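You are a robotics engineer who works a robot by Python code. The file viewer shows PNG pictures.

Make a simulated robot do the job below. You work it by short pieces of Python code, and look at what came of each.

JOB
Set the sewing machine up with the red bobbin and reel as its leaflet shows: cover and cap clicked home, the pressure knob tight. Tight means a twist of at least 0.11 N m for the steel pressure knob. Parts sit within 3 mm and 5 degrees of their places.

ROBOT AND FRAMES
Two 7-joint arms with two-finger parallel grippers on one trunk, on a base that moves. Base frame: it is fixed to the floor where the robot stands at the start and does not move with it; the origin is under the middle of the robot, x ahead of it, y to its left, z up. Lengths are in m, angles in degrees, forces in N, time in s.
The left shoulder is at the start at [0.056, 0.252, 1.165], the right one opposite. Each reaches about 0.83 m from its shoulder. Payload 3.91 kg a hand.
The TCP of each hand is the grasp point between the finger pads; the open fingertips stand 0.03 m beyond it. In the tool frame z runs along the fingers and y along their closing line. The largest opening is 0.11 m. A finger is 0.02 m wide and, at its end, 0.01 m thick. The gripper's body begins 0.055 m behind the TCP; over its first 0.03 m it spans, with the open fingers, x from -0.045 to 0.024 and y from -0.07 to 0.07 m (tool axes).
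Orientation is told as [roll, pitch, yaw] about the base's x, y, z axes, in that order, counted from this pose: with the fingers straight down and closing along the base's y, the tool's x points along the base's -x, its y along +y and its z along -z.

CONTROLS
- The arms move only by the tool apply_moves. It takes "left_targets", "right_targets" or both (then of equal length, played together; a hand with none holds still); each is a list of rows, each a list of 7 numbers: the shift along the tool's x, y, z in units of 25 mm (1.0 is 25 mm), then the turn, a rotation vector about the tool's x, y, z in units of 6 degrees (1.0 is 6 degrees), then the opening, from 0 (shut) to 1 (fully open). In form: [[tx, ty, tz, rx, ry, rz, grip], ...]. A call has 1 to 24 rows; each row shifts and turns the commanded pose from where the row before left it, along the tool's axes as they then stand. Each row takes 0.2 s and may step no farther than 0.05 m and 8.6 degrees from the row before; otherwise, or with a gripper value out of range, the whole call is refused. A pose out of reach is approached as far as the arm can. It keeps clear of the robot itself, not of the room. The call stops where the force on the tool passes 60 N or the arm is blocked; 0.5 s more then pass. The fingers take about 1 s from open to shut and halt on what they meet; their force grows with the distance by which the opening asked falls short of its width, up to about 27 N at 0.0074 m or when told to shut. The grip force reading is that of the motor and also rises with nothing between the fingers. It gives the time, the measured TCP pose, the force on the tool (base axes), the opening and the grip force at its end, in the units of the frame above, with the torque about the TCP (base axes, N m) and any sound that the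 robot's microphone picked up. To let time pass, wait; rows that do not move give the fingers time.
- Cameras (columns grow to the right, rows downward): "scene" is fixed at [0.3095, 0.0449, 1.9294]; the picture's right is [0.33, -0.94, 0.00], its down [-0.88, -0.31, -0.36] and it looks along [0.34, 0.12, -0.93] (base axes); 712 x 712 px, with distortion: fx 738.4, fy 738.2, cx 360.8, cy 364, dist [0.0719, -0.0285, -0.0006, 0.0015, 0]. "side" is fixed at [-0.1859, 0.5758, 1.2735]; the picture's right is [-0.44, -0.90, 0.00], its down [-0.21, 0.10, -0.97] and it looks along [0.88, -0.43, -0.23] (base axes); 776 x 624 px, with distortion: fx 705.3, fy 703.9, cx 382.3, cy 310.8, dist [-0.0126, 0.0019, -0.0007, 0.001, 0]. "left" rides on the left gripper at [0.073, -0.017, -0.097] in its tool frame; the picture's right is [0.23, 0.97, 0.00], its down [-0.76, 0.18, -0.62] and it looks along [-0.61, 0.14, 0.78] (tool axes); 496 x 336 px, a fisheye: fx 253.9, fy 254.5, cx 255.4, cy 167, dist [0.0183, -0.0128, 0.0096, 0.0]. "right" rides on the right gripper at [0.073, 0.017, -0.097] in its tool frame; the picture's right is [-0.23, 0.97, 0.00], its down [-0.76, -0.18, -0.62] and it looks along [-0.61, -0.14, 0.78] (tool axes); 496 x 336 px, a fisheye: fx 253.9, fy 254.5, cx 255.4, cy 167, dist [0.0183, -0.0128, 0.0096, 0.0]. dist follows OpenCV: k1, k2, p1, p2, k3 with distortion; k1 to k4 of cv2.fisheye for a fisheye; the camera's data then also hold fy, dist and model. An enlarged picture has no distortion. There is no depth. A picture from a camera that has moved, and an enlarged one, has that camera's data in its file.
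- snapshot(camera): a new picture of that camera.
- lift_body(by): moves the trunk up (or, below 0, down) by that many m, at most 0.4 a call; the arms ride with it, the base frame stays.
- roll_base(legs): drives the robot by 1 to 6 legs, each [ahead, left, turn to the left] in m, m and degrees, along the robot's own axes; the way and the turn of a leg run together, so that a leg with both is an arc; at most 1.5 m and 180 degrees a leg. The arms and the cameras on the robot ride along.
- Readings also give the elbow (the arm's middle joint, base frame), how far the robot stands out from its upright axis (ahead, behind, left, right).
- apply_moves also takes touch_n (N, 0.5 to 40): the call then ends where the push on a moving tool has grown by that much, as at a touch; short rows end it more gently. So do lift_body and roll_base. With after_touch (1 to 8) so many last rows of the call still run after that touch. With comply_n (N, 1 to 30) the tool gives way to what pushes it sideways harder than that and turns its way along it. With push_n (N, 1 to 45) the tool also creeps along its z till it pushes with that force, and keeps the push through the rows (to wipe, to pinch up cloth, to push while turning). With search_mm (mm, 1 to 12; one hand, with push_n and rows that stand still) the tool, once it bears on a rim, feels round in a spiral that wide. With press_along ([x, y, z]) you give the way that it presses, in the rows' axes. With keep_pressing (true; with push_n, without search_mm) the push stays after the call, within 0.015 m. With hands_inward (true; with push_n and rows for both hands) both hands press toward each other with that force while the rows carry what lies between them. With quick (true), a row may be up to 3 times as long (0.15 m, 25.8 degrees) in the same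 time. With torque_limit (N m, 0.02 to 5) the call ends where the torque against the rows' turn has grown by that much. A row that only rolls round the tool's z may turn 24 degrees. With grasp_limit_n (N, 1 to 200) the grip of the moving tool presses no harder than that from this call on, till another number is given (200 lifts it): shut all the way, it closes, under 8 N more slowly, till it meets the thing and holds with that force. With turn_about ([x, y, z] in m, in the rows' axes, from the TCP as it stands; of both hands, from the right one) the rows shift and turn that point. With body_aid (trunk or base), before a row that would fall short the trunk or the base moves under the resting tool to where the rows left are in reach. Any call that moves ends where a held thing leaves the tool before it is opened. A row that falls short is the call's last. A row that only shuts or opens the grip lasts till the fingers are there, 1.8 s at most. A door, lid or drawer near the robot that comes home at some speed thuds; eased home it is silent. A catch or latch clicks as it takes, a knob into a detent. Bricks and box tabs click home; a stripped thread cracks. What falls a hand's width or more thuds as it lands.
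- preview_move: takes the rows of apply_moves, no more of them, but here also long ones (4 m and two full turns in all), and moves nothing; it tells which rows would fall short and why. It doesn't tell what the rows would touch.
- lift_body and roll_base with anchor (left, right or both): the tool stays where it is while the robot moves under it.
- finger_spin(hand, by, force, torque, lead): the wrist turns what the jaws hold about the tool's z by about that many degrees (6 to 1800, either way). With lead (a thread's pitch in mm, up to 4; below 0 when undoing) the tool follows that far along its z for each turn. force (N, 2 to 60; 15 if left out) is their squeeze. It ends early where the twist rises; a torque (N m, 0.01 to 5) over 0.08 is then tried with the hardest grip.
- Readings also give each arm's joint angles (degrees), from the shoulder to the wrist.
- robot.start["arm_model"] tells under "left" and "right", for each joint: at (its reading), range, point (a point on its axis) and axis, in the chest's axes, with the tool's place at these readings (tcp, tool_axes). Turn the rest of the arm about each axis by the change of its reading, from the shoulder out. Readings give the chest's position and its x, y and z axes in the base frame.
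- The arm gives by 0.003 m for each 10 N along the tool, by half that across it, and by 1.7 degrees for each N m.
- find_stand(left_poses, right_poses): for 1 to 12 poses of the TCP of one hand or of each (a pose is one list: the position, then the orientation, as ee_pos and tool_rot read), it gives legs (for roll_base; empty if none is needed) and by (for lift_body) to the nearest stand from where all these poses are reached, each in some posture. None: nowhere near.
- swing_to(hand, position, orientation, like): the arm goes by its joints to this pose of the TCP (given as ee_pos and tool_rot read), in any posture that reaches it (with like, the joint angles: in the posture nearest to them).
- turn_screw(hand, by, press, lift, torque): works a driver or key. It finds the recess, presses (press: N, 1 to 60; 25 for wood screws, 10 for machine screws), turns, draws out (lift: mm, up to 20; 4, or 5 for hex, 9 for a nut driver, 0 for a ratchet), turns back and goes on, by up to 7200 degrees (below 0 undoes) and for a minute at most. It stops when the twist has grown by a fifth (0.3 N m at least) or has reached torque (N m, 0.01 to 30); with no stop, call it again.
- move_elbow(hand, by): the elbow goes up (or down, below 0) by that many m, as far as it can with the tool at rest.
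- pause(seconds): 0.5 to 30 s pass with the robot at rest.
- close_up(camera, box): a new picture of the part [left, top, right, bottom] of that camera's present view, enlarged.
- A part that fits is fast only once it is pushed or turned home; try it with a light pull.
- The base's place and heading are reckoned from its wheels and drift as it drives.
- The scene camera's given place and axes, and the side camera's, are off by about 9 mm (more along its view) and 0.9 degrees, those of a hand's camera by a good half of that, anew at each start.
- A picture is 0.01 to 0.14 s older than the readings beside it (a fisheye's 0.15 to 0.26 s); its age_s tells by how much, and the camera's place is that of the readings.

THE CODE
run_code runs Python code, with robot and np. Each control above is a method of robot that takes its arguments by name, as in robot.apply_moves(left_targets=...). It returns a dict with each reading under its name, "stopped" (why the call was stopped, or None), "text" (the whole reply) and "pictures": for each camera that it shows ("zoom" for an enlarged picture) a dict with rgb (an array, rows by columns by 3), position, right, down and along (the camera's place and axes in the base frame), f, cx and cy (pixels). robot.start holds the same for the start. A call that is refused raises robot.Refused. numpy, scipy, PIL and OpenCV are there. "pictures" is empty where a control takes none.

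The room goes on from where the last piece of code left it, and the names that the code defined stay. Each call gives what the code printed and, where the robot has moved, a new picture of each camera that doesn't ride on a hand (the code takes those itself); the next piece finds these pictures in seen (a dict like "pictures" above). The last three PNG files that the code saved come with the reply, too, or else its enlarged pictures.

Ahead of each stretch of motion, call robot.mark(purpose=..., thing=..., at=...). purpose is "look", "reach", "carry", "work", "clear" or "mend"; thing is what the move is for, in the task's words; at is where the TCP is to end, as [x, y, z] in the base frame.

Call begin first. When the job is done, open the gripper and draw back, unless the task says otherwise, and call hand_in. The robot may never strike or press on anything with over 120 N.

Request:
begin()

```text
The code runs in /workdir/runs/start0.
time_s: 0.0
left_ee_pos: [0.4028, 0.2281, 1.2191]
left_tool_rot: [-0.1, 0.0, 0.1]
left_force: [0.0, 0.0, 0.0]
left_ft_torque: [-0.02, -0.01, 0.0]
left_grip_width: 0.1098
left_gripper_force: 0.1
left_joint angles: [138.0, 47.2, -75.4, 108.2, 117.7, -114.0, 69.2]
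left_elbow: [0.281, 0.4785, 1.2716]
right_ee_pos: [0.4174, -0.1109, 1.2661]
right_tool_rot: [-0.1, 0.0, 0.0]
right_force: [0.4, 0.8, 0.4]
right_ft_torque: [0.03, 0.01, 0.01]
right_grip_width: 0.11
right_gripper_force: 0.0
right_joint angles: [140.3, 25.7, -72.9, 93.1, -62.1, 115.2, -102.5]
right_elbow: [0.3325, -0.3735, 1.308]
trunk travel left (down, up): [-0.426, 0.088]
robot x, y, heading: [0.001, -0.0028, -0.1]
stands out: [0.462, 0.28, 0.549, 0.444]
chest position: [0.0379, -0.0, 1.1721]
chest axes: [[0.9138, 0.0, -0.4061], [0.0, 1.0, 0.0], [0.4061, 0.0, 0.9138]]
at 0 s; pictures: scene, side
```

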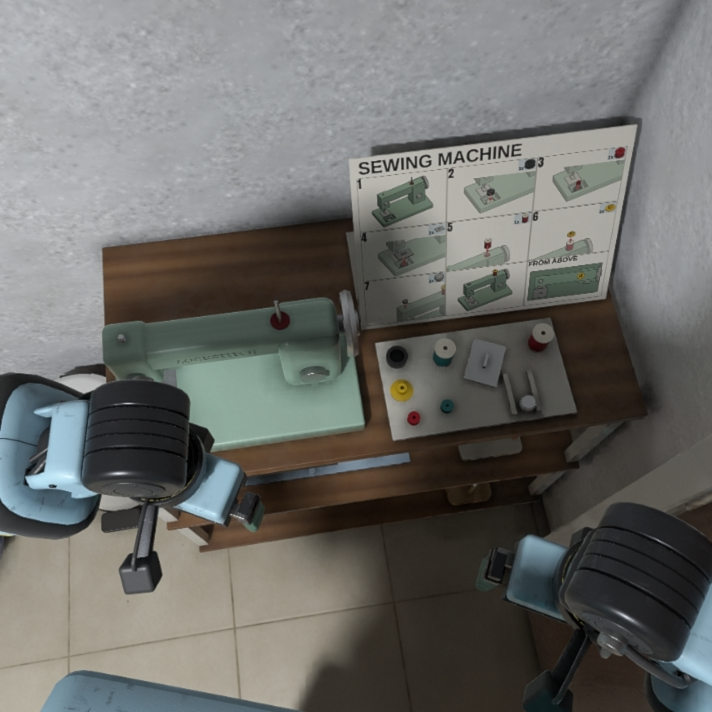

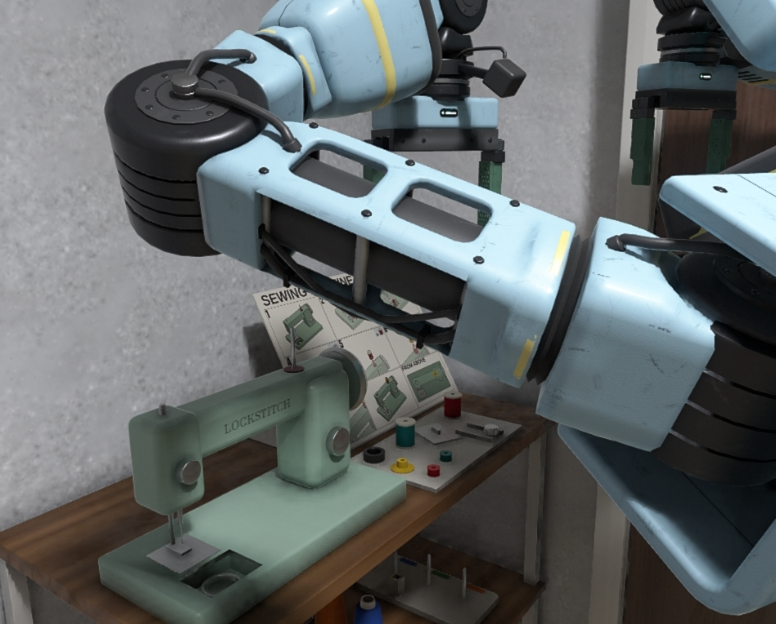

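```python
from PIL import Image
def save(p,name): Image.fromarray(p['rgb']).save(name)
r=robot.close_up(camera='scene',box=[340,115,650,335]); save(r['pictures']['zoom'],'a.png'); print(r['pictures']['zoom']['rgb'].shape)
r=robot.close_up(camera='scene',box=[365,300,590,450]); save(r['pictures']['zoom'],'b.png')
r=robot.close_up(camera='side',box=[340,380,540,510]); save(r['pictures']['zoom'],'c.png')
print(r['text']); print(robot.start.keys()); print({k:v for k,v in r['pictures']['zoom'].items() if k!='rgb'})
```

```text
(712, 712, 3)
3.88 times; it has an f, cx and cy of its own
dict_keys(['stopped', 'text', 'time_s', 'left_ee_pos', 'left_tool_rot', 'left_force', 'left_ft_torque', 'left_grip_width', 'left_gripper_force', 'left_joint angles', 'left_elbow', 'right_ee_pos', 'right_tool_rot', 'right_force', 'right_ft_torque', 'right_grip_width', 'right_gripper_force', 'right_joint angles', 'right_elbow', 'trunk travel left (down, up)', 'robot x, y, heading', 'stands out', 'chest position', 'chest axes', 'pictures', 'arm_model'])
{'position': array([-0.1859,  0.5758,  1.2735]), 'right': array([-0.4367, -0.8996,  0.    ]), 'down': array([-0.2051,  0.0996, -0.9737]), 'along': array([ 0.8759, -0.4252, -0.228 ]), 'f': 2733.4, 'cx': 164.3, 'cy': -207.8, 'age_s': 0.035}
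at 0 s; pictures: a.png, b.png, c.png
```

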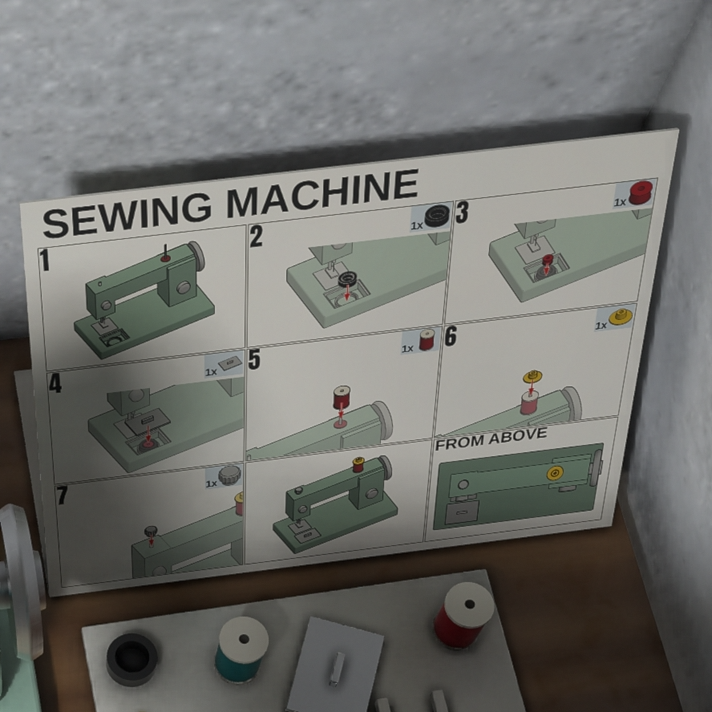

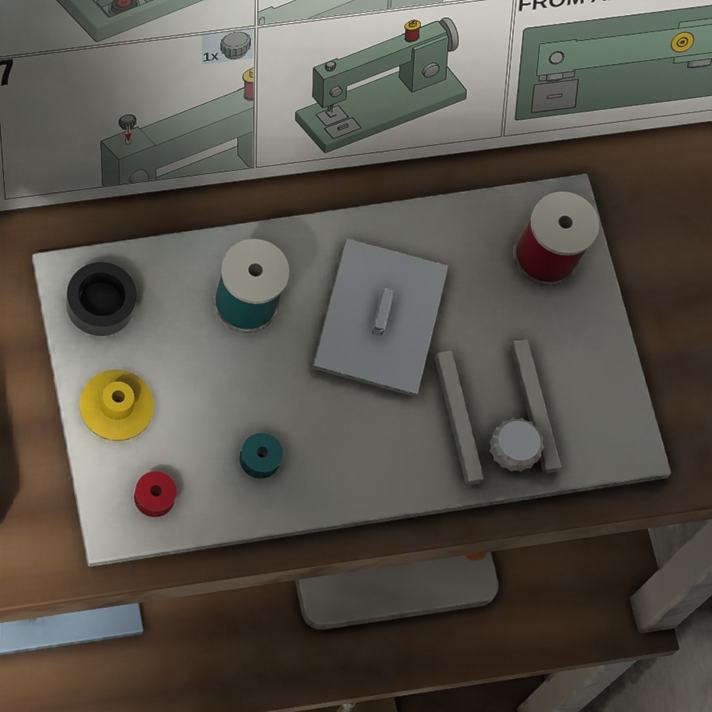

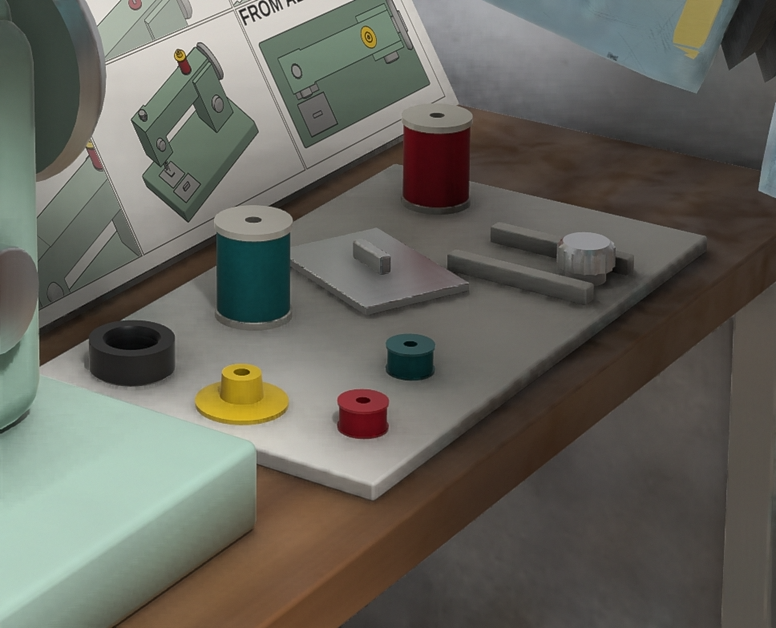

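```python
def zoom(cam,box,name):
    r=robot.close_up(camera=cam,box=box); p=r['pictures']['zoom']; save(p,name); return p
zoom('scene',[440,140,550,250],'a.png')
zoom('scene',[525,135,635,245],'b.png')
zoom('scene',[350,215,460,325],'c.png')
```

```text
at 0 s; pictures: a.png, b.png, c.png
```

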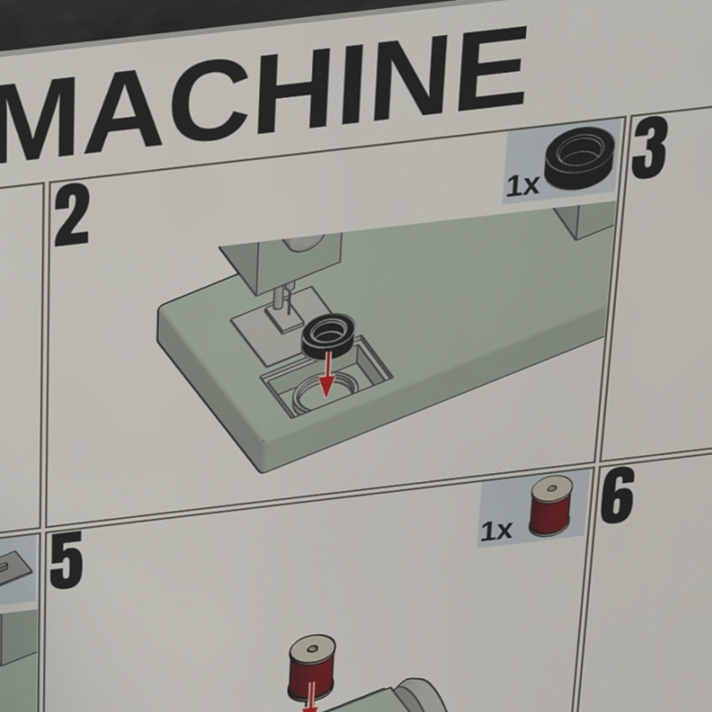

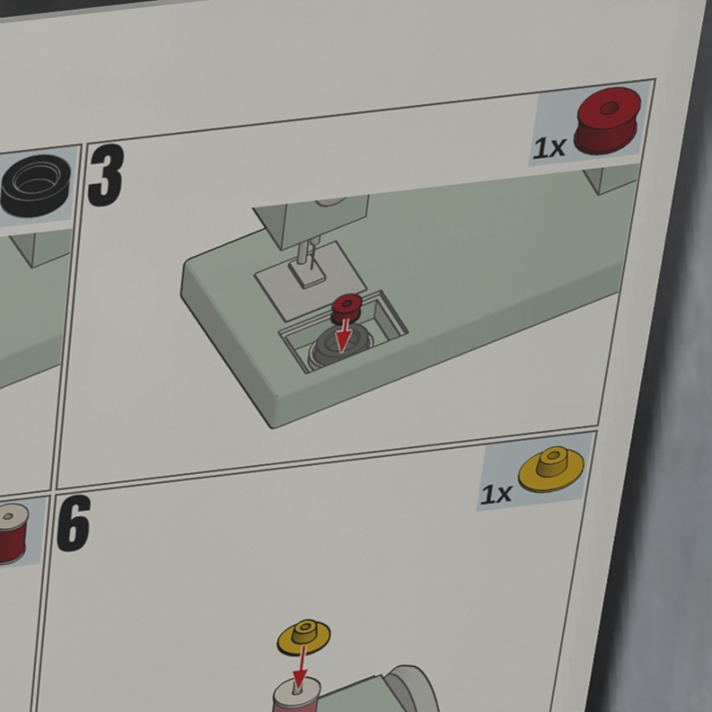

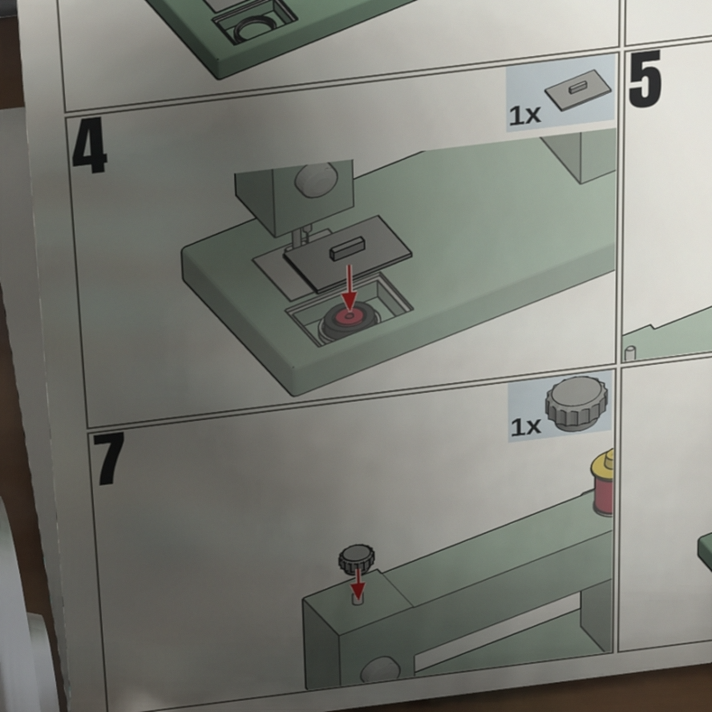

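```python
zoom('scene',[510,210,620,320],'a.png')
zoom('scene',[440,210,550,320],'b.png')
zw=zoom('side',[130,490,280,620],'c.png')
```

```text
at 0 s; pictures: a.png, b.png, c.png
```

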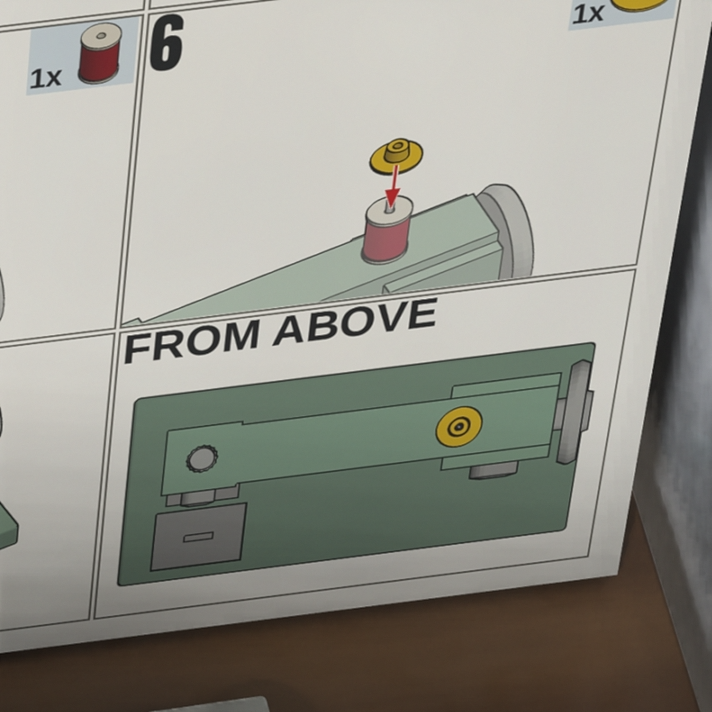

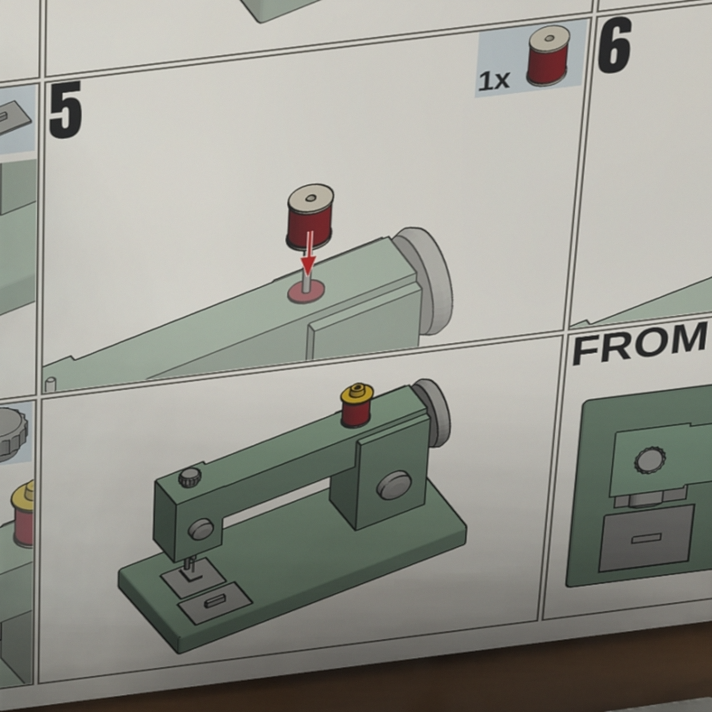

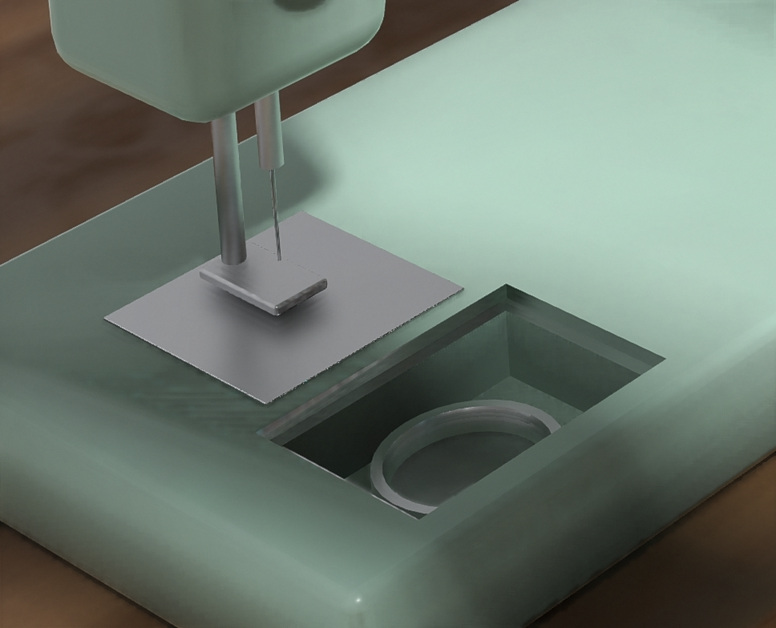

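```python
S={}
for c in ['left','right','scene','side']:
    r=robot.snapshot(camera=c); S[c]=r['pictures'][c]
    print(c,{k:v for k,v in S[c].items() if k!='rgb'})
save(S['left'],'a.png'); save(S['right'],'b.png')
zm=zoom('scene',[95,270,375,470],'c.png')
import json
print(robot.start['arm_model'])
```

```text
left {'position': array([0.3284, 0.2121, 1.3174]), 'right': array([-2.287e-01,  9.735e-01, -6.000e-04]), 'down': array([0.7614, 0.1793, 0.623 ]), 'along': array([ 0.6066,  0.142 , -0.7822]), 'f': 253.9, 'cx': 255.4, 'cy': 167.0, 'fy': 254.5, 'dist': array([ 0.0183, -0.0128,  0.0096,  0.    ]), 'model': 'fisheye', 'age_s': 0.195}
right {'position': array([ 0.3441, -0.0935,  1.3612]), 'right': array([0.2269, 0.9739, 0.0013]), 'down': array([ 0.7611, -0.1781,  0.6238]), 'along': array([ 0.6077, -0.1406, -0.7816]), 'f': 253.9, 'cx': 255.4, 'cy': 167.0, 'fy': 254.5, 'dist': array([ 0.0183, -0.0128,  0.0096,  0.    ]), 'model': 'fisheye', 'age_s': 0.167}
scene {'position': array([0.3095, 0.0449, 1.9294]), 'right': array([ 0.3282, -0.9446,  0.    ]), 'down': array([-0.882 , -0.3065, -0.3579]), 'along': array([ 0.3381,  0.1175, -0.9337]), 'f': 738.4, 'cx': 360.8, 'cy': 364.0, 'fy': 738.2, 'dist': array([ 0.0719, -0.0285, -0.0006,  0.0015,  0.    ]), 'model': 'radial', 'age_s': 0.041}
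side {'position': array([-0.1859,  0.5758,  1.2735]), 'right': array([-0.4367, -0.8996,  0.    ]), 'down': array([-0.2051,  0.0996, -0.9737]), 'along': array([ 0.8759, -0.4252, -0.228 ]), 'f': 705.3, 'cx': 382.3, 'cy': 310.8, 'fy': 703.9, 'dist': array([-0.0126,  0.0019, -0.0007,  0.001 ,  0.    ]), 'model': 'radial', 'age_s': 0.035}
{'left': {'at': [137.95, 47.23, -75.42, 108.18, 117.68, -113.96, 69.2], 'range': [[-66.0, 170.0], [-23.0, 147.0], [-147.0, 147.0], [2.0, 144.0], [-164.0, 164.0], [-115.0, 115.0], [-172.0, 172.0]], 'point': [[0.02, 0.182, 0.0], [0.02, 0.252, 0.0], [0.0654, 0.3253, 0.0503], [0.18, 0.4766, 0.1887], [0.2087, 0.4075, 0.2591], [0.2364, 0.2292, 0.3645], [0.2588, 0.2292, 0.3142]], 'axis': [[0.0, -1.0, 0.0], [-0.7426, 0.0, 0.6698], [-0.4548, -0.7341, -0.5042], [0.8425, -0.171, -0.5109], [-0.1325, 0.8534, -0.5041], [-0.8538, -0.3567, -0.3793], [-0.4063, 0.0009, 0.9138]], 'slides': [False, False, False, False, False, False, False], 'tcp': [0.3136, 0.229, 0.1908], 'tool_axes': [[-0.9138, -0.0017, -0.4063], [-0.0011, 1.0, -0.0015], [0.4063, -0.0009, -0.9138]]}, 'right': {'at': [140.32, 25.73, -72.86, 93.14, -62.1, 115.16, -102.52], 'range': [[-66.0, 170.0], [-23.0, 147.0], [-147.0, 147.0], [2.0, 144.0], [-164.0, 164.0], [-115.0, 115.0], [-172.0, 172.0]], 'point': [[0.02, -0.182, 0.0], [0.02, -0.252, 0.0], [0.0774, -0.2953, 0.0692], [0.2126, -0.3707, 0.246], [0.2305, -0.2954, 0.3136], [0.2319, -0.1109, 0.4115], [0.2543, -0.1109, 0.3613]], 'axis': [[0.0, -1.0, 0.0], [0.7696, 0.0, -0.6385], [0.5752, -0.4342, 0.6933], [-0.8171, -0.2654, 0.5117], [0.0066, 0.8833, 0.4687], [-0.8918, 0.2173, -0.3969], [0.4067, 0.0004, -0.9136]], 'slides': [False, False, False, False, False, False, False], 'tcp': [0.3092, -0.1108, 0.238], 'tool_axes': [[-0.9136, 0.0005, -0.4067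], [0.0003, 1.0, 0.0006], [0.4067, 0.0004, -0.9136]]}}
at 0 s; pictures: a.png, b.png, c.png
```

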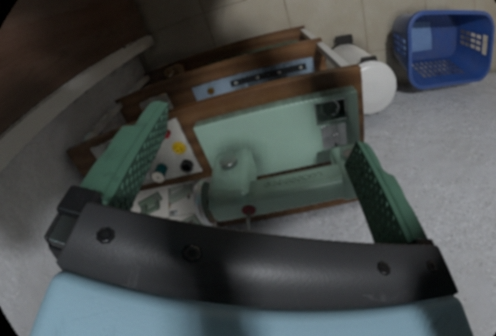

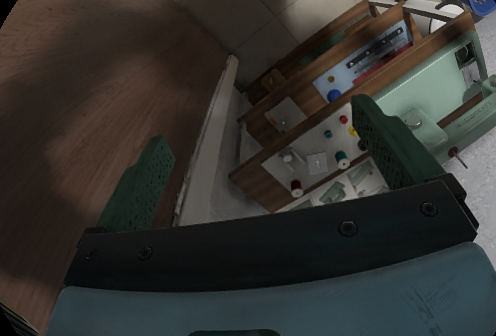

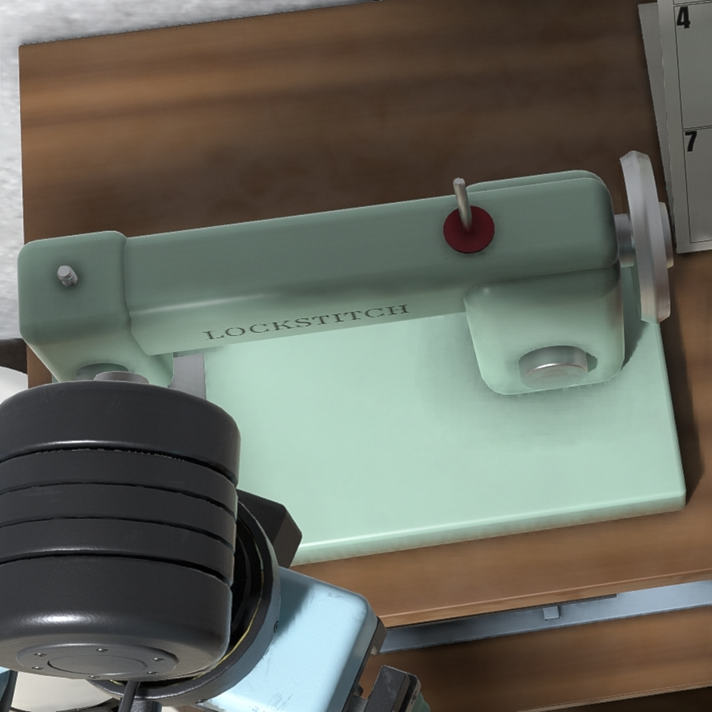

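```python
import cv2
from scipy.spatial.transform import Rotation as Rot
from scipy.optimize import least_squares
np.set_printoptions(precision=4,suppress=True,linewidth=150)
def camR(p):
    R=np.array([p['right'],p['down'],p['along']]).T
    u,s,vt=np.linalg.svd(R); return u@vt
def Kof(p): return np.array([[p['f'],0,p['cx']],[0,p.get('fy',p['f']),p['cy']],[0,0,1.]])
def npix(p,uv):
    uv=np.array(uv,float).reshape(-1,1,2); K=Kof(p); m=p.get('model')
    if m=='fisheye': n=cv2.fisheye.undistortPoints(uv,K,np.array(p['dist'],float))
    elif m=='radial': n=cv2.undistortPoints(uv,K,np.array(p['dist'],float))
    else: n=(uv-K[:2,2])/np.array([K[0,0],K[1,1]])
    return n.reshape(-1,2)
def ray(p,uv):
    n=npix(p,uv)[0]; d=camR(p)@np.array([n[0],n[1],1.]); return np.array(p['position'],float),d/np.linalg.norm(d)
def proj(p,X):
    X=np.array(X,float).reshape(-1,3); Xc=(X-p['position'])@camR(p); K=Kof(p); m=p.get('model')
    if m=='fisheye': uv,_=cv2.fisheye.projectPoints(Xc.reshape(-1,1,3),np.zeros(3),np.zeros(3),K,np.array(p['dist'],float))
    elif m=='radial': uv,_=cv2.projectPoints(Xc.reshape(-1,1,3),np.zeros(3),np.zeros(3),K,np.array(p['dist'],float))
    else: uv=Xc[:,:2]/Xc[:,2:]*np.array([K[0,0],K[1,1]])+K[:2,2]
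    return uv.reshape(-1,2)
def tri(obs):
    A=np.zeros((3,3));b=np.zeros(3);rs=[ray(p,uv) for p,uv in obs]
    for o,d in rs:
        M=np.eye(3)-np.outer(d,d);A+=M;b+=M@o
    X=np.linalg.solve(A,b)
    return X,np.array([np.linalg.norm(np.cross(X-o,d)) for o,d in rs])
def onz(p,uv,z):
    o,d=ray(p,uv); return o+d*(z-o[2])/d[2]
Z={}
Z['sc_tray']=zoom('scene',[365,300,590,450],'x.png')
Z['sd_tray']=zoom('side',[340,380,540,510],'x.png')
Z['sc_mach']=zm; Z['sd_well']=zw
Z['sd_top']=zoom('side',[120,320,370,520],'a.png')
Z['l_well']=zoom('left',[290,80,380,170],'b.png')
Z['r_tray']=zoom('right',[260,100,370,200],'c.png')
pts={'redbob':((156,491),(363,400)),'tealbob':((262,452),(410,343)),'cap':((118,397),(242,371)),'case':((101,291),(132,336)),'tealreel':((255.5,270),(253,219)),'redreel':((565,222),(437,115)),'knob':((519,439),(587,243)),'trayFL':((89,564),(374,487)),'trayFR':((670,474),(707,237)),'trayBR':((588,175),(396,164))}
for k,(a,b) in pts.items(): print(k,*tri([(Z['sc_tray'],a),(Z['sd_tray'],b)]))
```

```text
redbob [0.6605 0.078  0.8018] [0.0012 0.0012]
tealbob [0.6977 0.0341 0.8015] [0.0015 0.0015]
cap [0.7004 0.1107 0.8039] [0.0007 0.0007]
case [0.7519 0.1358 0.8032] [0.0006 0.0006]
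tealreel [0.778  0.0649 0.8315] [0.001 0.001]
redreel [ 0.856  -0.0752  0.8304] [0.002 0.002]
knob [ 0.7455 -0.0853  0.8054] [0.0019 0.0019]
trayFL [0.617  0.0982 0.7898] [0.001 0.001]
trayFR [ 0.7599 -0.1633  0.7886] [0.0031 0.0031]
trayBR [ 0.9085 -0.085   0.7862] [0.002 0.002]
at 0 s; pictures: a.png, b.png, c.png
```

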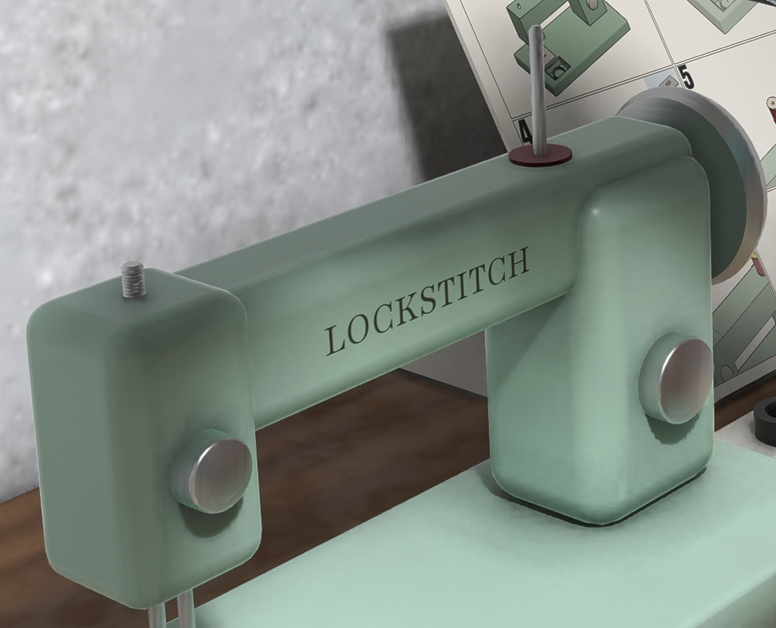

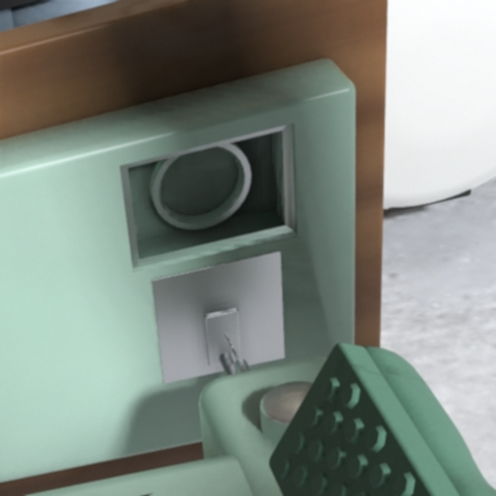

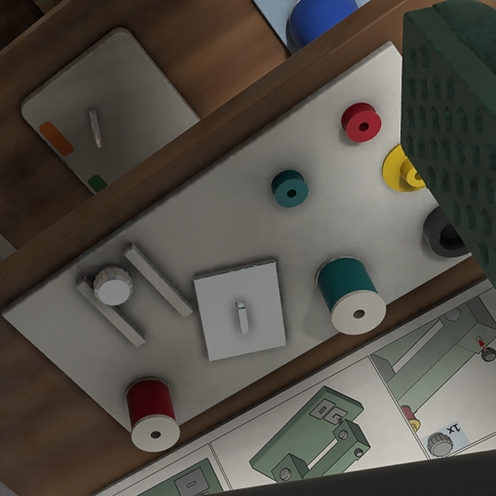

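```python
print('pin top',*tri([(Z['sc_mach'],(459,181)),(Z['sd_top'],(536,27))]))
print('pin base',*tri([(Z['sc_mach'],(468,229)),(Z['sd_top'],(540,154))]))
print('stud top',*tri([(Z['sc_mach'],(64,271)),(Z['sd_top'],(133,265))]))
# well corners: side: back-left(258,434) back-right(507,284) front-right(667,359) front-left(420,519); left cam
W={'BL':((258,434),(297,234)),'BR':((507,284),(133,268)),'FR':((667,359),(120,165)),'FL':((420,519),(293,124)),'npFL':((268,403),(281,251)),'npFR':((464,289),(152,280)),'npBL':((104,319),(285,358)),'npBR':((301,212),(163,383))}
for k,(a,b) in W.items(): print(k,*tri([(Z['sd_well'],a),(Z['l_well'],b)]))
for k,uv in {'redbob':(363,126),'tealbob':(291,193),'tealreel':(359,314),'redreel':(155,434),'knob':(113,292),'trayFL':(390,42),'trayFR':(3,312)}.items():
    print(k,*tri([(Z['sc_tray'],pts[k][0]),(Z['sd_tray'],pts[k][1]),(Z['r_tray'],uv)]))
zoom('left',[100,90,300,240],'a.png')
zoom('right',[400,20,496,180],'b.png')
zoom('side',[360,0,776,260],'c.png')
```

```text
pin top [0.6774 0.2906 1.0403] [0.0019 0.0019]
pin base [0.6753 0.2911 0.984 ] [0.0018 0.0018]
stud top [0.5745 0.4787 0.9999] [0.0045 0.0045]
BL [0.5323 0.481  0.8083] [0.003 0.003]
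BR [0.5679 0.4135 0.8079] [0.002 0.002]
FR [0.5195 0.3874 0.808 ] [0.0023 0.0023]
FL [0.4833 0.4544 0.8088] [0.0026 0.0026]
npFL [0.5417 0.477  0.8096] [0.003 0.003]
npFR [0.5713 0.4241 0.808 ] [0.0028 0.0028]
npBL [0.597  0.5065 0.8086] [0.0036 0.0036]
npBR [0.6267 0.4534 0.8073] [0.003 0.003]
redbob [0.6729 0.0707 0.7965] [0.0128 0.0016 0.0137]
tealbob [0.7097 0.0266 0.7972] [0.0126 0.0023 0.0138]
tealreel [0.7897 0.0582 0.829 ] [0.0119 0.0028 0.0138]
redreel [ 0.8657 -0.0824  0.8302] [0.011  0.0045 0.014 ]
knob [ 0.7559 -0.0931  0.8035] [0.0116 0.0036 0.0138]
trayFL [0.6298 0.0907 0.7829] [0.0132 0.001  0.0136]
trayFR [ 0.7687 -0.1705  0.7876] [0.0107 0.0045 0.0128]
at 0 s; pictures: a.png, b.png, c.png
```

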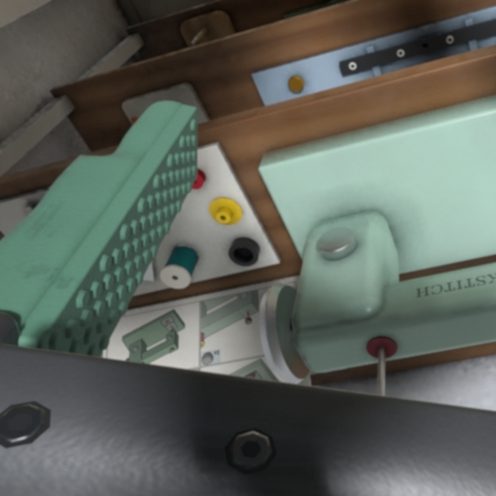

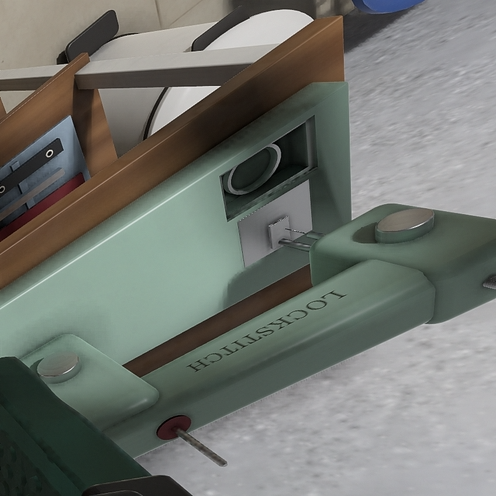

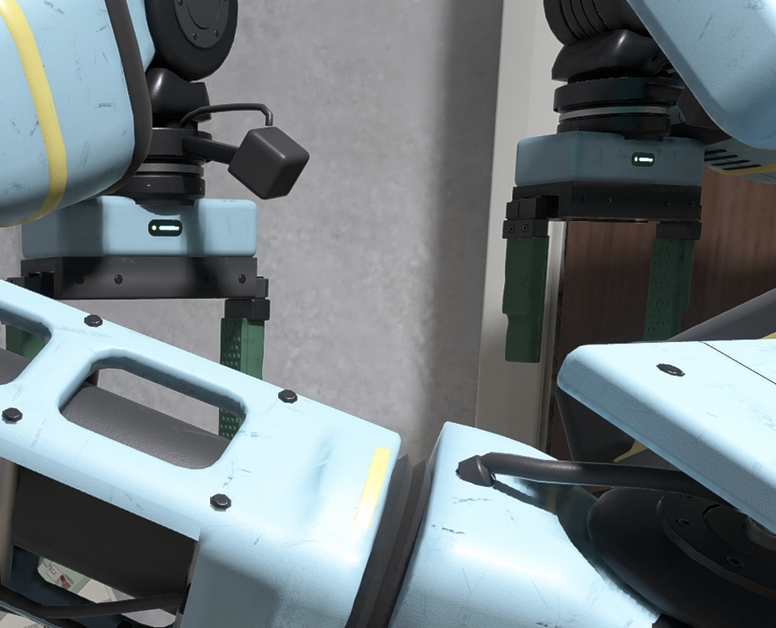

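```python
TH=np.radians(28.6); O=np.array([0.526,0.434,0]); 
def setframe(th,o):
    global TH,O,U,V
    TH=th;O=np.array(o,float);V=np.array([np.cos(TH),np.sin(TH),0]);U=np.array([np.sin(TH),-np.cos(TH),0])
setframe(TH,O)
def T(X): X=np.array(X,float); return np.stack([(X-O)@U,(X-O)@V,X[...,2]],-1)
def B(u,v,z): return O+u*U+v*V+np.array([0,0,z])
sc=S['scene']
for n,uv,z in [('table FR',(647,415),0.78),('table BL',(103,248),0.78),('table front',(300,468),0.78),('wall floor',(545,510),0),('wall floor2',(549,535),0),('door floor',(520,610),0),('door floor2',(545,670),0)]:
    print(n,T(onz(sc,uv,z)))
for n,uv,z in [('bin pedal',(343,37),0.03),('basket',(395,20),0.0),('basket',(410,12),0.25),('frame',(152,42),0),('table FL',(360,65),0.78)]:
    print(n,T(onz(S['left'],uv,z)))
for n,uv,z in [('frame',(235,57),0),('door',(180,10),0)]:
    print(n,T(onz(S['right'],uv,z)))
print('robot',T([0,0,0]))
yaw=28.6
poses=[list(B(0,-0.01,0.82))+[0,-16,yaw],list(B(0.38,0.055,0.82))+[0,-16,yaw+50],list(B(0.382,-0.056,0.82))+[0,-16,yaw],list(B(0.608,0.049,0.84))+[0,0,yaw],list(B(0.213,0.075,1.12))+[0,0,yaw],list(B(0,0.075,1.05))+[0,0,yaw],list(B(0.566,-0.053,0.825))+[0,0,yaw],list(B(0.52,0.02,0.825))+[0,-16,yaw+70]]
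r=robot.find_stand(right_poses=[[float(x) for x in p] for p in poses]); print(r['text'])
for k,uv in {'c1':(348,239),'c2':(448,264),'c3':(417,391),'c4':(314,366)}.items(): print(k,T(onz(Z['sc_tray'],uv,0.792)))
```

```text
table FR [ 0.7491 -0.1037  0.78  ]
table BL [-0.1011  0.3479  0.78  ]
table front [ 0.1866 -0.0996  0.78  ]
wall floor [ 0.7621 -0.1234  0.    ]
wall floor2 [ 0.7558 -0.1864  0.    ]
door floor [ 0.6386 -0.35    0.    ]
door floor2 [ 0.6636 -0.4897  0.    ]
bin pedal [-0.2758  0.0184  0.03  ]
basket [-0.5991 -0.0315  0.    ]
basket [-0.5483 -0.1098  0.25  ]
frame [ 0.6821 -0.223   0.    ]
table FL [-0.088  -0.0852  0.78  ]
frame [ 0.6795 -0.2331  0.    ]
door [ 0.7027 -0.6236  0.    ]
robot [ 0.1293 -0.6696  0.    ]
legs: [[0.15, 0.075, 0.0], [0.0, 0.0, 60.0]]
by: 0.0
c1 [0.504 0.068 0.792]
c2 [0.5524 0.0456 0.792 ]
c3 [ 0.5204 -0.0202  0.792 ]
c4 [0.4713 0.0017 0.792 ]
at 0 s; pictures: scene, side
```

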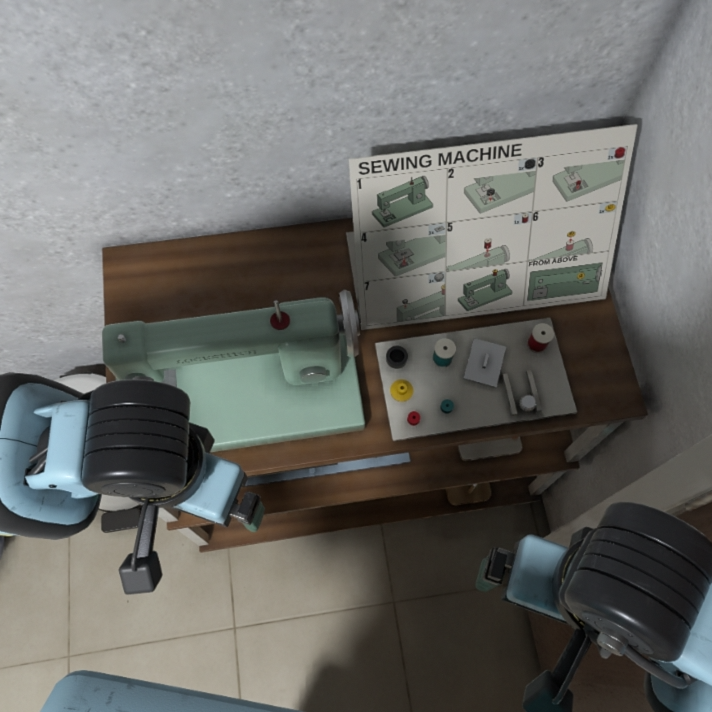

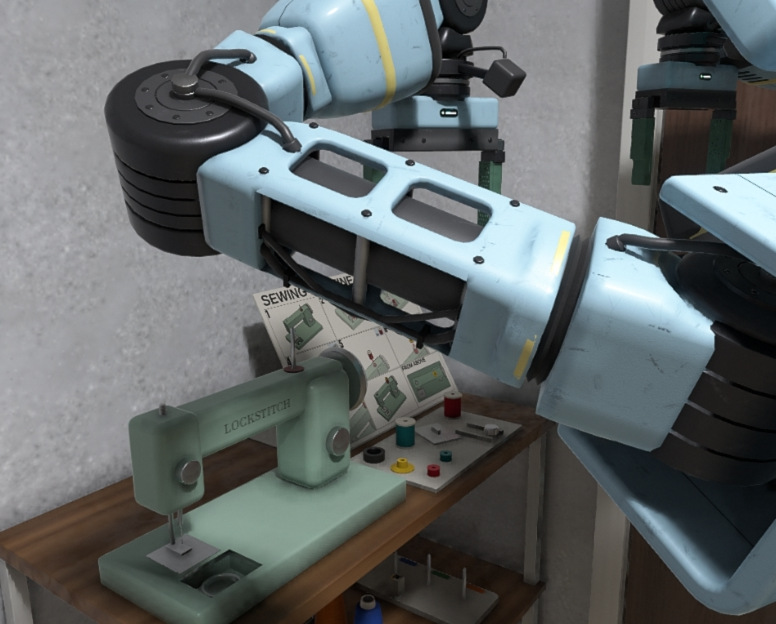

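```python
AM=robot.start['arm_model']
R0=np.diag([-1.,1,-1])
def Rof(rpy): return Rot.from_euler('xyz',rpy,degrees=True).as_matrix()@R0
def rpyof(R): return Rot.from_matrix(R@R0.T).as_euler('xyz',degrees=True)
def fk(q,side='right'):
    m=AM[side]; R=np.eye(3); t=np.zeros(3); P=[]
    for i in range(7):
        a=np.array(m['axis'][i]);a=a/np.linalg.norm(a);p=np.array(m['point'][i])
        P.append(R@p+t)
        Ri=Rot.from_rotvec(a*np.radians(q[i]-m['at'][i])).as_matrix()
        t=t+R@(p-Ri@p); R=R@Ri
    return R@np.array(m['tcp'])+t, R@np.array(m['tool_axes']).T, np.array(P)
CP=np.array(robot.start['chest position']); CA=np.array(robot.start['chest axes'])
p,R,P=fk(AM['right']['at'])
print(CP+CA.T@p, CP+CA@p, robot.start['right_ee_pos']); print(CA.T@R); print(CA@R); print(CA.T@np.array(AM['right']['tool_axes'])); print(CP+CA.T@P[3],CP+CA.T@P[1])
```

```text
[ 0.4171 -0.1108  1.264 ] [ 0.2238 -0.1108  1.5152] [0.4174, -0.1109, 1.2661]
[[-1.      0.0005  0.0006]
 [ 0.0005  1.      0.0004]
 [-0.0006  0.0004 -1.    ]]
[[-0.6697  0.      0.7427]
 [ 0.0005  1.      0.0004]
 [-0.7427  0.0007 -0.6697]]
[[-0.6697  0.0006 -0.7427]
 [ 0.0003  1.      0.0006]
 [ 0.7427  0.0002 -0.6697]]
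[ 0.3321 -0.3707  1.3106] [ 0.0562 -0.252   1.164 ]
at 0 s; pictures: none, as the robot has not moved
```

```python
RNG=np.array(AM['right']['range'])
def chest(x,y,h):
    Rz=Rot.from_euler('z',h,degrees=True).as_matrix(); return np.array([x,y,0])+Rz@CP, Rz@CA.T
def ik(pos,R,ch,q0,w=0.02):
    c,A=ch; pc=A.T@(np.array(pos)-c); Rc=A.T@R; mid=RNG.mean(1); half=(RNG[:,1]-RNG[:,0])/2
    def f(q):
        p,Rq,_=fk(q); return np.r_[(p-pc)*100,Rot.from_matrix(Rq@Rc.T).as_rotvec()*20,w*5*((q-mid)/half)**3]
    s=least_squares(f,np.clip(q0,RNG[:,0]+.1,RNG[:,1]-.1),bounds=(RNG[:,0],RNG[:,1]))
    p,Rq,P=fk(s.x); return s.x,np.linalg.norm(p-pc),c+A@P[3]
names=['well','case','bob','reel','pin','stud','knob','cover']
for (u,v,h) in [(0.06,-0.46,28.6),(0.08,-0.47,36),(0.09,-0.49,45)]:
    b=B(u,v,0); ch=chest(b[0],b[1],h); print('stand',b,h)
    for n,ps in zip(names,poses):
        q,e,el=ik(ps[:3],Rof(ps[3:]),ch,np.array([110,30,-60,70,-50,80,-100.]))
        print('  ',n,q.round(0),round(e,4),T(el).round(2))
    pl,Rl,Pl=fk(AM['left']['at'],'left'); print('  left hand',T(ch[0]+ch[1]@pl),'elbow',T(ch[0]+ch[1]@Pl[3]))
    print('  side px: sh,el',proj(S['side'],[ch[0]+ch[1]@Pl[1],ch[0]+ch[1]@Pl[3]]).round(0).tolist())
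```

```text
stand [0.1508 0.1611 0.    ] 28.6
   well [ 103.    2. -106.   92. -119.   76.  -83.] 0.0 [ 0.3  -0.08  1.09]
   case [ 132.   47. -147.  103.  -95.   29. -172.] 0.0084 [ 0.55 -0.17  1.21]
   bob [  80.   71.  -84.  126. -129.   68. -118.] 0.0 [ 0.62 -0.29  1.09]
   reel [ 103.   66.  -98.   73.  -90.   71. -172.] 0.0031 [ 0.6  -0.25  1.13]
   pin [ 136.   29.  -97.   86.  -72.   95. -124.] 0.0 [ 0.45 -0.12  1.27]
   stud [ 127.   -3.  -97.   63.  -75.   90. -115.] 0.0 [ 0.27 -0.08  1.23]
   knob [  79.   81.  -77.  100.  -99.   70. -160.] 0.0 [ 0.64 -0.33  1.12]
   cover [ 130.   67. -147.  108. -129.   31. -172.] 0.0437 [ 0.61 -0.26  1.18]
  left hand [-0.169  -0.058   1.2191] elbow [-0.4166 -0.181   1.2714]
  side px: sh,el [[455.0, 387.0], [-384.0, 154.0]]
stand [0.1516 0.1388 0.    ] 36
   well [ 104.    7. -106.   94. -118.   76.  -79.] 0.0 [ 0.29 -0.06  1.1 ]
   case [ 133.   58. -147.  106.  -97.   33. -172.] 0.0055 [ 0.57 -0.16  1.2 ]
   bob [  69.   78.  -76.  131. -132.   67. -112.] 0.0 [ 0.63 -0.27  1.1 ]
   reel [  86.   77.  -79.   78.  -93.   73. -171.] 0.0 [ 0.62 -0.25  1.12]
   pin [ 136.   37.  -97.   91.  -72.   96. -119.] 0.0 [ 0.47 -0.1   1.27]
   stud [ 127.    5.  -98.   68.  -75.   89. -110.] 0.0 [ 0.28 -0.06  1.24]
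   knob [  -4.  101.   -9.  106.  -90.   52. -155.] 0.0 [ 0.64 -0.29  1.2 ]
   cover [ 131.   77. -147.  111. -130.   37. -172.] 0.0482 [ 0.63 -0.25  1.17]
  left hand [-0.1989 -0.1009  1.2191] elbow [-0.4286 -0.2547  1.2714]
  side px: sh,el [[555.0, 397.0], [-395.0, 155.0]]
stand [0.1389 0.1204 0.    ] 45
   well [ 104.   17. -106.   98. -118.   76.  -75.] 0.0 [ 0.29 -0.04  1.1 ]
   case [ 136.   73. -147.  109. -102.   38. -172.] 0.0057 [ 0.58 -0.17  1.18]
   bob [  40.   88.  -51.  133. -134.   62. -106.] 0.0 [ 0.63 -0.24  1.13]
   reel [  55.   88.  -53.   82.  -89.   68. -171.] 0.0 [ 0.62 -0.24  1.14]
   pin [ 136.   48.  -96.   96.  -74.   99. -116.] 0.0 [ 0.47 -0.08  1.25]
   stud [ 128.   16.  -99.   74.  -76.   89. -107.] 0.0 [ 0.29 -0.04  1.24]
   knob [  38.  104.  -56.  108.  -87.   47. -156.] 0.0 [ 0.63 -0.27  1.22]
   cover [ -27.  136.  -29.   96. -147.  -28. -135.] 0.0 [ 0.49 -0.11  1.29]
  left hand [-0.2432 -0.1691  1.2191] elbow [-0.446  -0.3569  1.2714]
  side px: sh,el [[704.0, 419.0], [-433.0, 159.0]]
at 0 s; pictures: none, as the robot has not moved
```

```python
for (u,v,h) in [(0.02,-0.46,28.6)]:
    b=B(u,v,0); ch=chest(b[0],b[1],h); print('stand',b,h)
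    for n,ps in zip(names,poses):
        q,e,el=ik(ps[:3],Rof(ps[3:]),ch,np.array([110,30,-60,70,90,-70,40.]))
        print('  ',n,q.round(0),round(e,4),T(el).round(2))
    pl,Rl,Pl=fk(AM['left']['at'],'left'); print('  left hand',T(ch[0]+ch[1]@pl),'elbow',T(ch[0]+ch[1]@Pl[3]))
    print('  side px: sh,el',proj(S['side'],[ch[0]+ch[1]@Pl[1],ch[0]+ch[1]@Pl[3]]).round(0).tolist())
for n,uv,z in [('hub',(677,235),0.955),('wheel back',(650,155),0.96),('wheel front',(668,318),0.93),('bed FR',(685,495),0.81),('pillar',(620,270),0.975)]:
    print(n,T(onz(Z['sc_mach'],uv,z)))
print('case',T(onz(Z['sc_tray'],(101,291),0.803)))
zoom('scene',[80,370,290,600],'a.png'); zoom('side',[350,30,550,230],'b.png')
```

```text
stand [0.1317 0.1962 0.    ] 28.6
   well [ 96.  10. -98.  98.  55. -82.  93.] 0.0 [ 0.3  -0.09  1.06]
   case [ 77.  62. -68.  95.  78. -65. -20.] 0.0 [ 0.55 -0.25  1.06]
   bob [ 63.  75. -65. 124.  53. -66.  53.] 0.0 [ 0.59 -0.32  1.09]
   reel [ 88.  65. -75.  62.  84. -78.  -3.] 0.0 [ 0.56 -0.25  1.1 ]
   pin [135.  35. -95.  88. 107. -97.  53.] 0.0 [ 0.44 -0.13  1.26]
   stud [126.   5. -94.  71. 102. -91.  66.] 0.0 [ 0.27 -0.08  1.23]
   knob [ 67.  81. -63.  94.  82. -71.  12.] 0.0 [ 0.6  -0.34  1.12]
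   cover [ 71.  71. -60.  81.  94. -70. -67.] 0.0 [ 0.58 -0.3   1.08]
  left hand [-0.209  -0.058   1.2191] elbow [-0.4566 -0.181   1.2714]
  side px: sh,el [[408.0, 413.0], [-563.0, 155.0]]
hub [0.3105 0.0549 0.955 ]
wheel back [0.3031 0.1044 0.96  ]
wheel front [0.2988 0.0158 0.93  ]
bed FR [ 0.2974 -0.0544  0.81  ]
pillar [0.2747 0.0304 0.975 ]
case [0.3697 0.0562 0.803 ]
at 0 s; pictures: a.png, b.png
```

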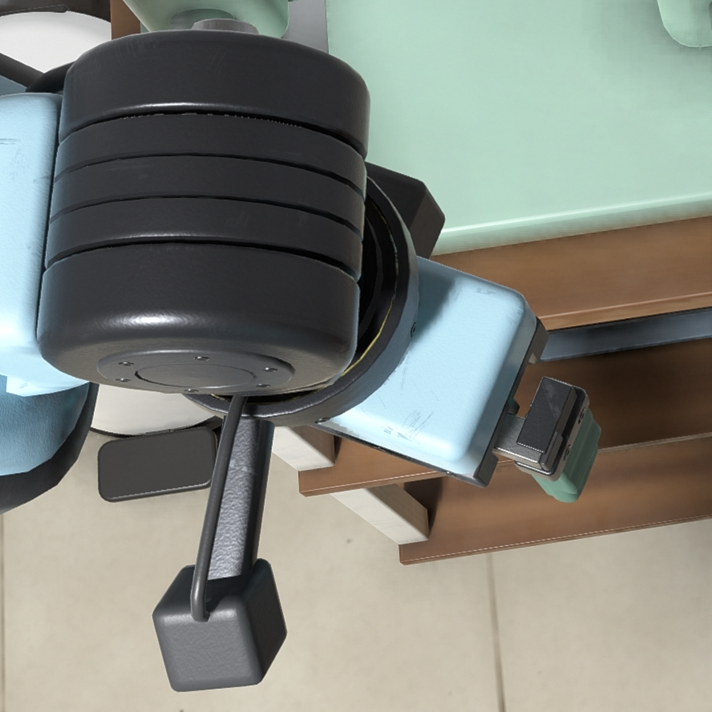

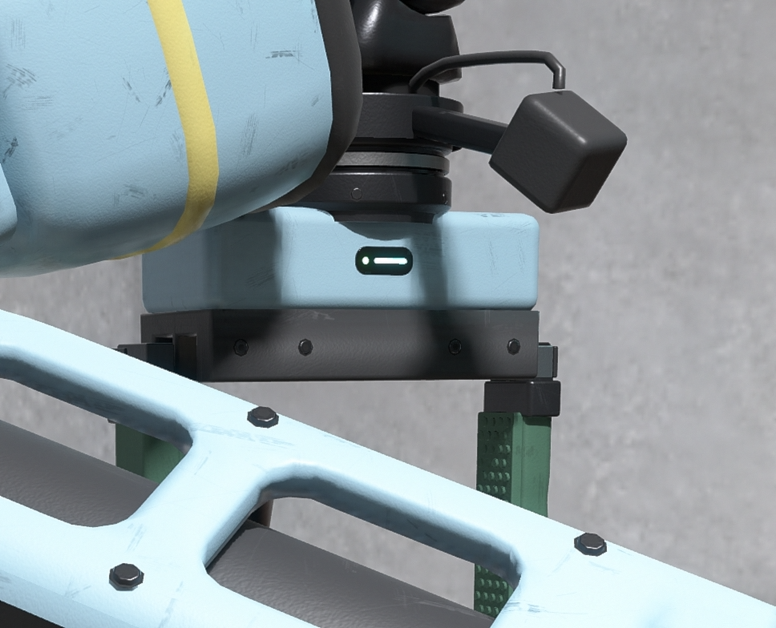

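```python
Z['r_mach0']=zoom('right',[400,20,496,180],'x.png'); Z['l_tray0']=zoom('left',[100,90,300,240],'x.png')
Z['r_f1']=zoom('right',[110,120,200,210],'x.png'); Z['r_f2']=zoom('right',[330,80,420,170],'x.png')
b=B(0.02,-0.46,0); th=np.radians(28.7)
d=np.array([b[0]-0.001,b[1]+0.0028]); c,s=np.cos(th/2),np.sin(th/2)
al=np.array([c*d[0]+s*d[1],-s*d[0]+c*d[1]])/(np.sin(th/2)/(th/2))
robot.mark(purpose='reach',thing='bobbin case',at=[0.755,0.133,0.82])
r=robot.roll_base(legs=[[float(al[0]),float(al[1]),28.7]]); print(r['text']); last=r
S1={c:robot.snapshot(camera=c)['pictures'][c] for c in ['left','right']}
def big(p,name,k=2): Image.fromarray(p['rgb']).resize((p['rgb'].shape[1]*k,p['rgb'].shape[0]*k),Image.BICUBIC).save(name)
big(S1['left'],'a.png'); big(S1['right'],'b.png')
Image.fromarray(np.hstack([Z['r_f1']['rgb'],Z['r_f2']['rgb']])).save('c.png')
```

```text
time_s: 2.5
left_ee_pos: [0.3698, 0.5948, 1.2202]
left_tool_rot: [-0.1, 0.0, 29.3]
left_force: [-0.1, 0.3, -0.4]
left_ft_torque: [-0.03, -0.03, -0.02]
left_grip_width: 0.1098
left_gripper_force: 0.1
left_joint angles: [138.0, 47.2, -75.4, 108.2, 117.7, -114.0, 69.2]
left_elbow: [0.1413, 0.7499, 1.2746]
right_ee_pos: [0.5493, 0.3063, 1.265]
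right_tool_rot: [-0.1, 0.1, 29.2]
right_force: [-0.1, 0.8, 0.5]
right_ft_torque: [-0.03, -0.03, -0.01]
right_grip_width: 0.11
right_gripper_force: 0.0
right_joint angles: [140.3, 25.7, -72.9, 93.1, -62.1, 115.2, -102.5]
right_elbow: [0.5996, 0.0389, 1.3112]
trunk travel left (down, up): [-0.426, 0.088]
robot x, y, heading: [0.1299, 0.1987, 29.3]
stands out: [0.463, 0.28, 0.549, 0.443]
chest position: [0.1646, 0.2166, 1.1715]
chest axes: [[0.7967, 0.4473, -0.4065], [-0.4897, 0.8719, -0.0005], [0.3543, 0.1995, 0.9136]]
at 2 s; pictures: scene, side, a.png, b.png, c.png
```

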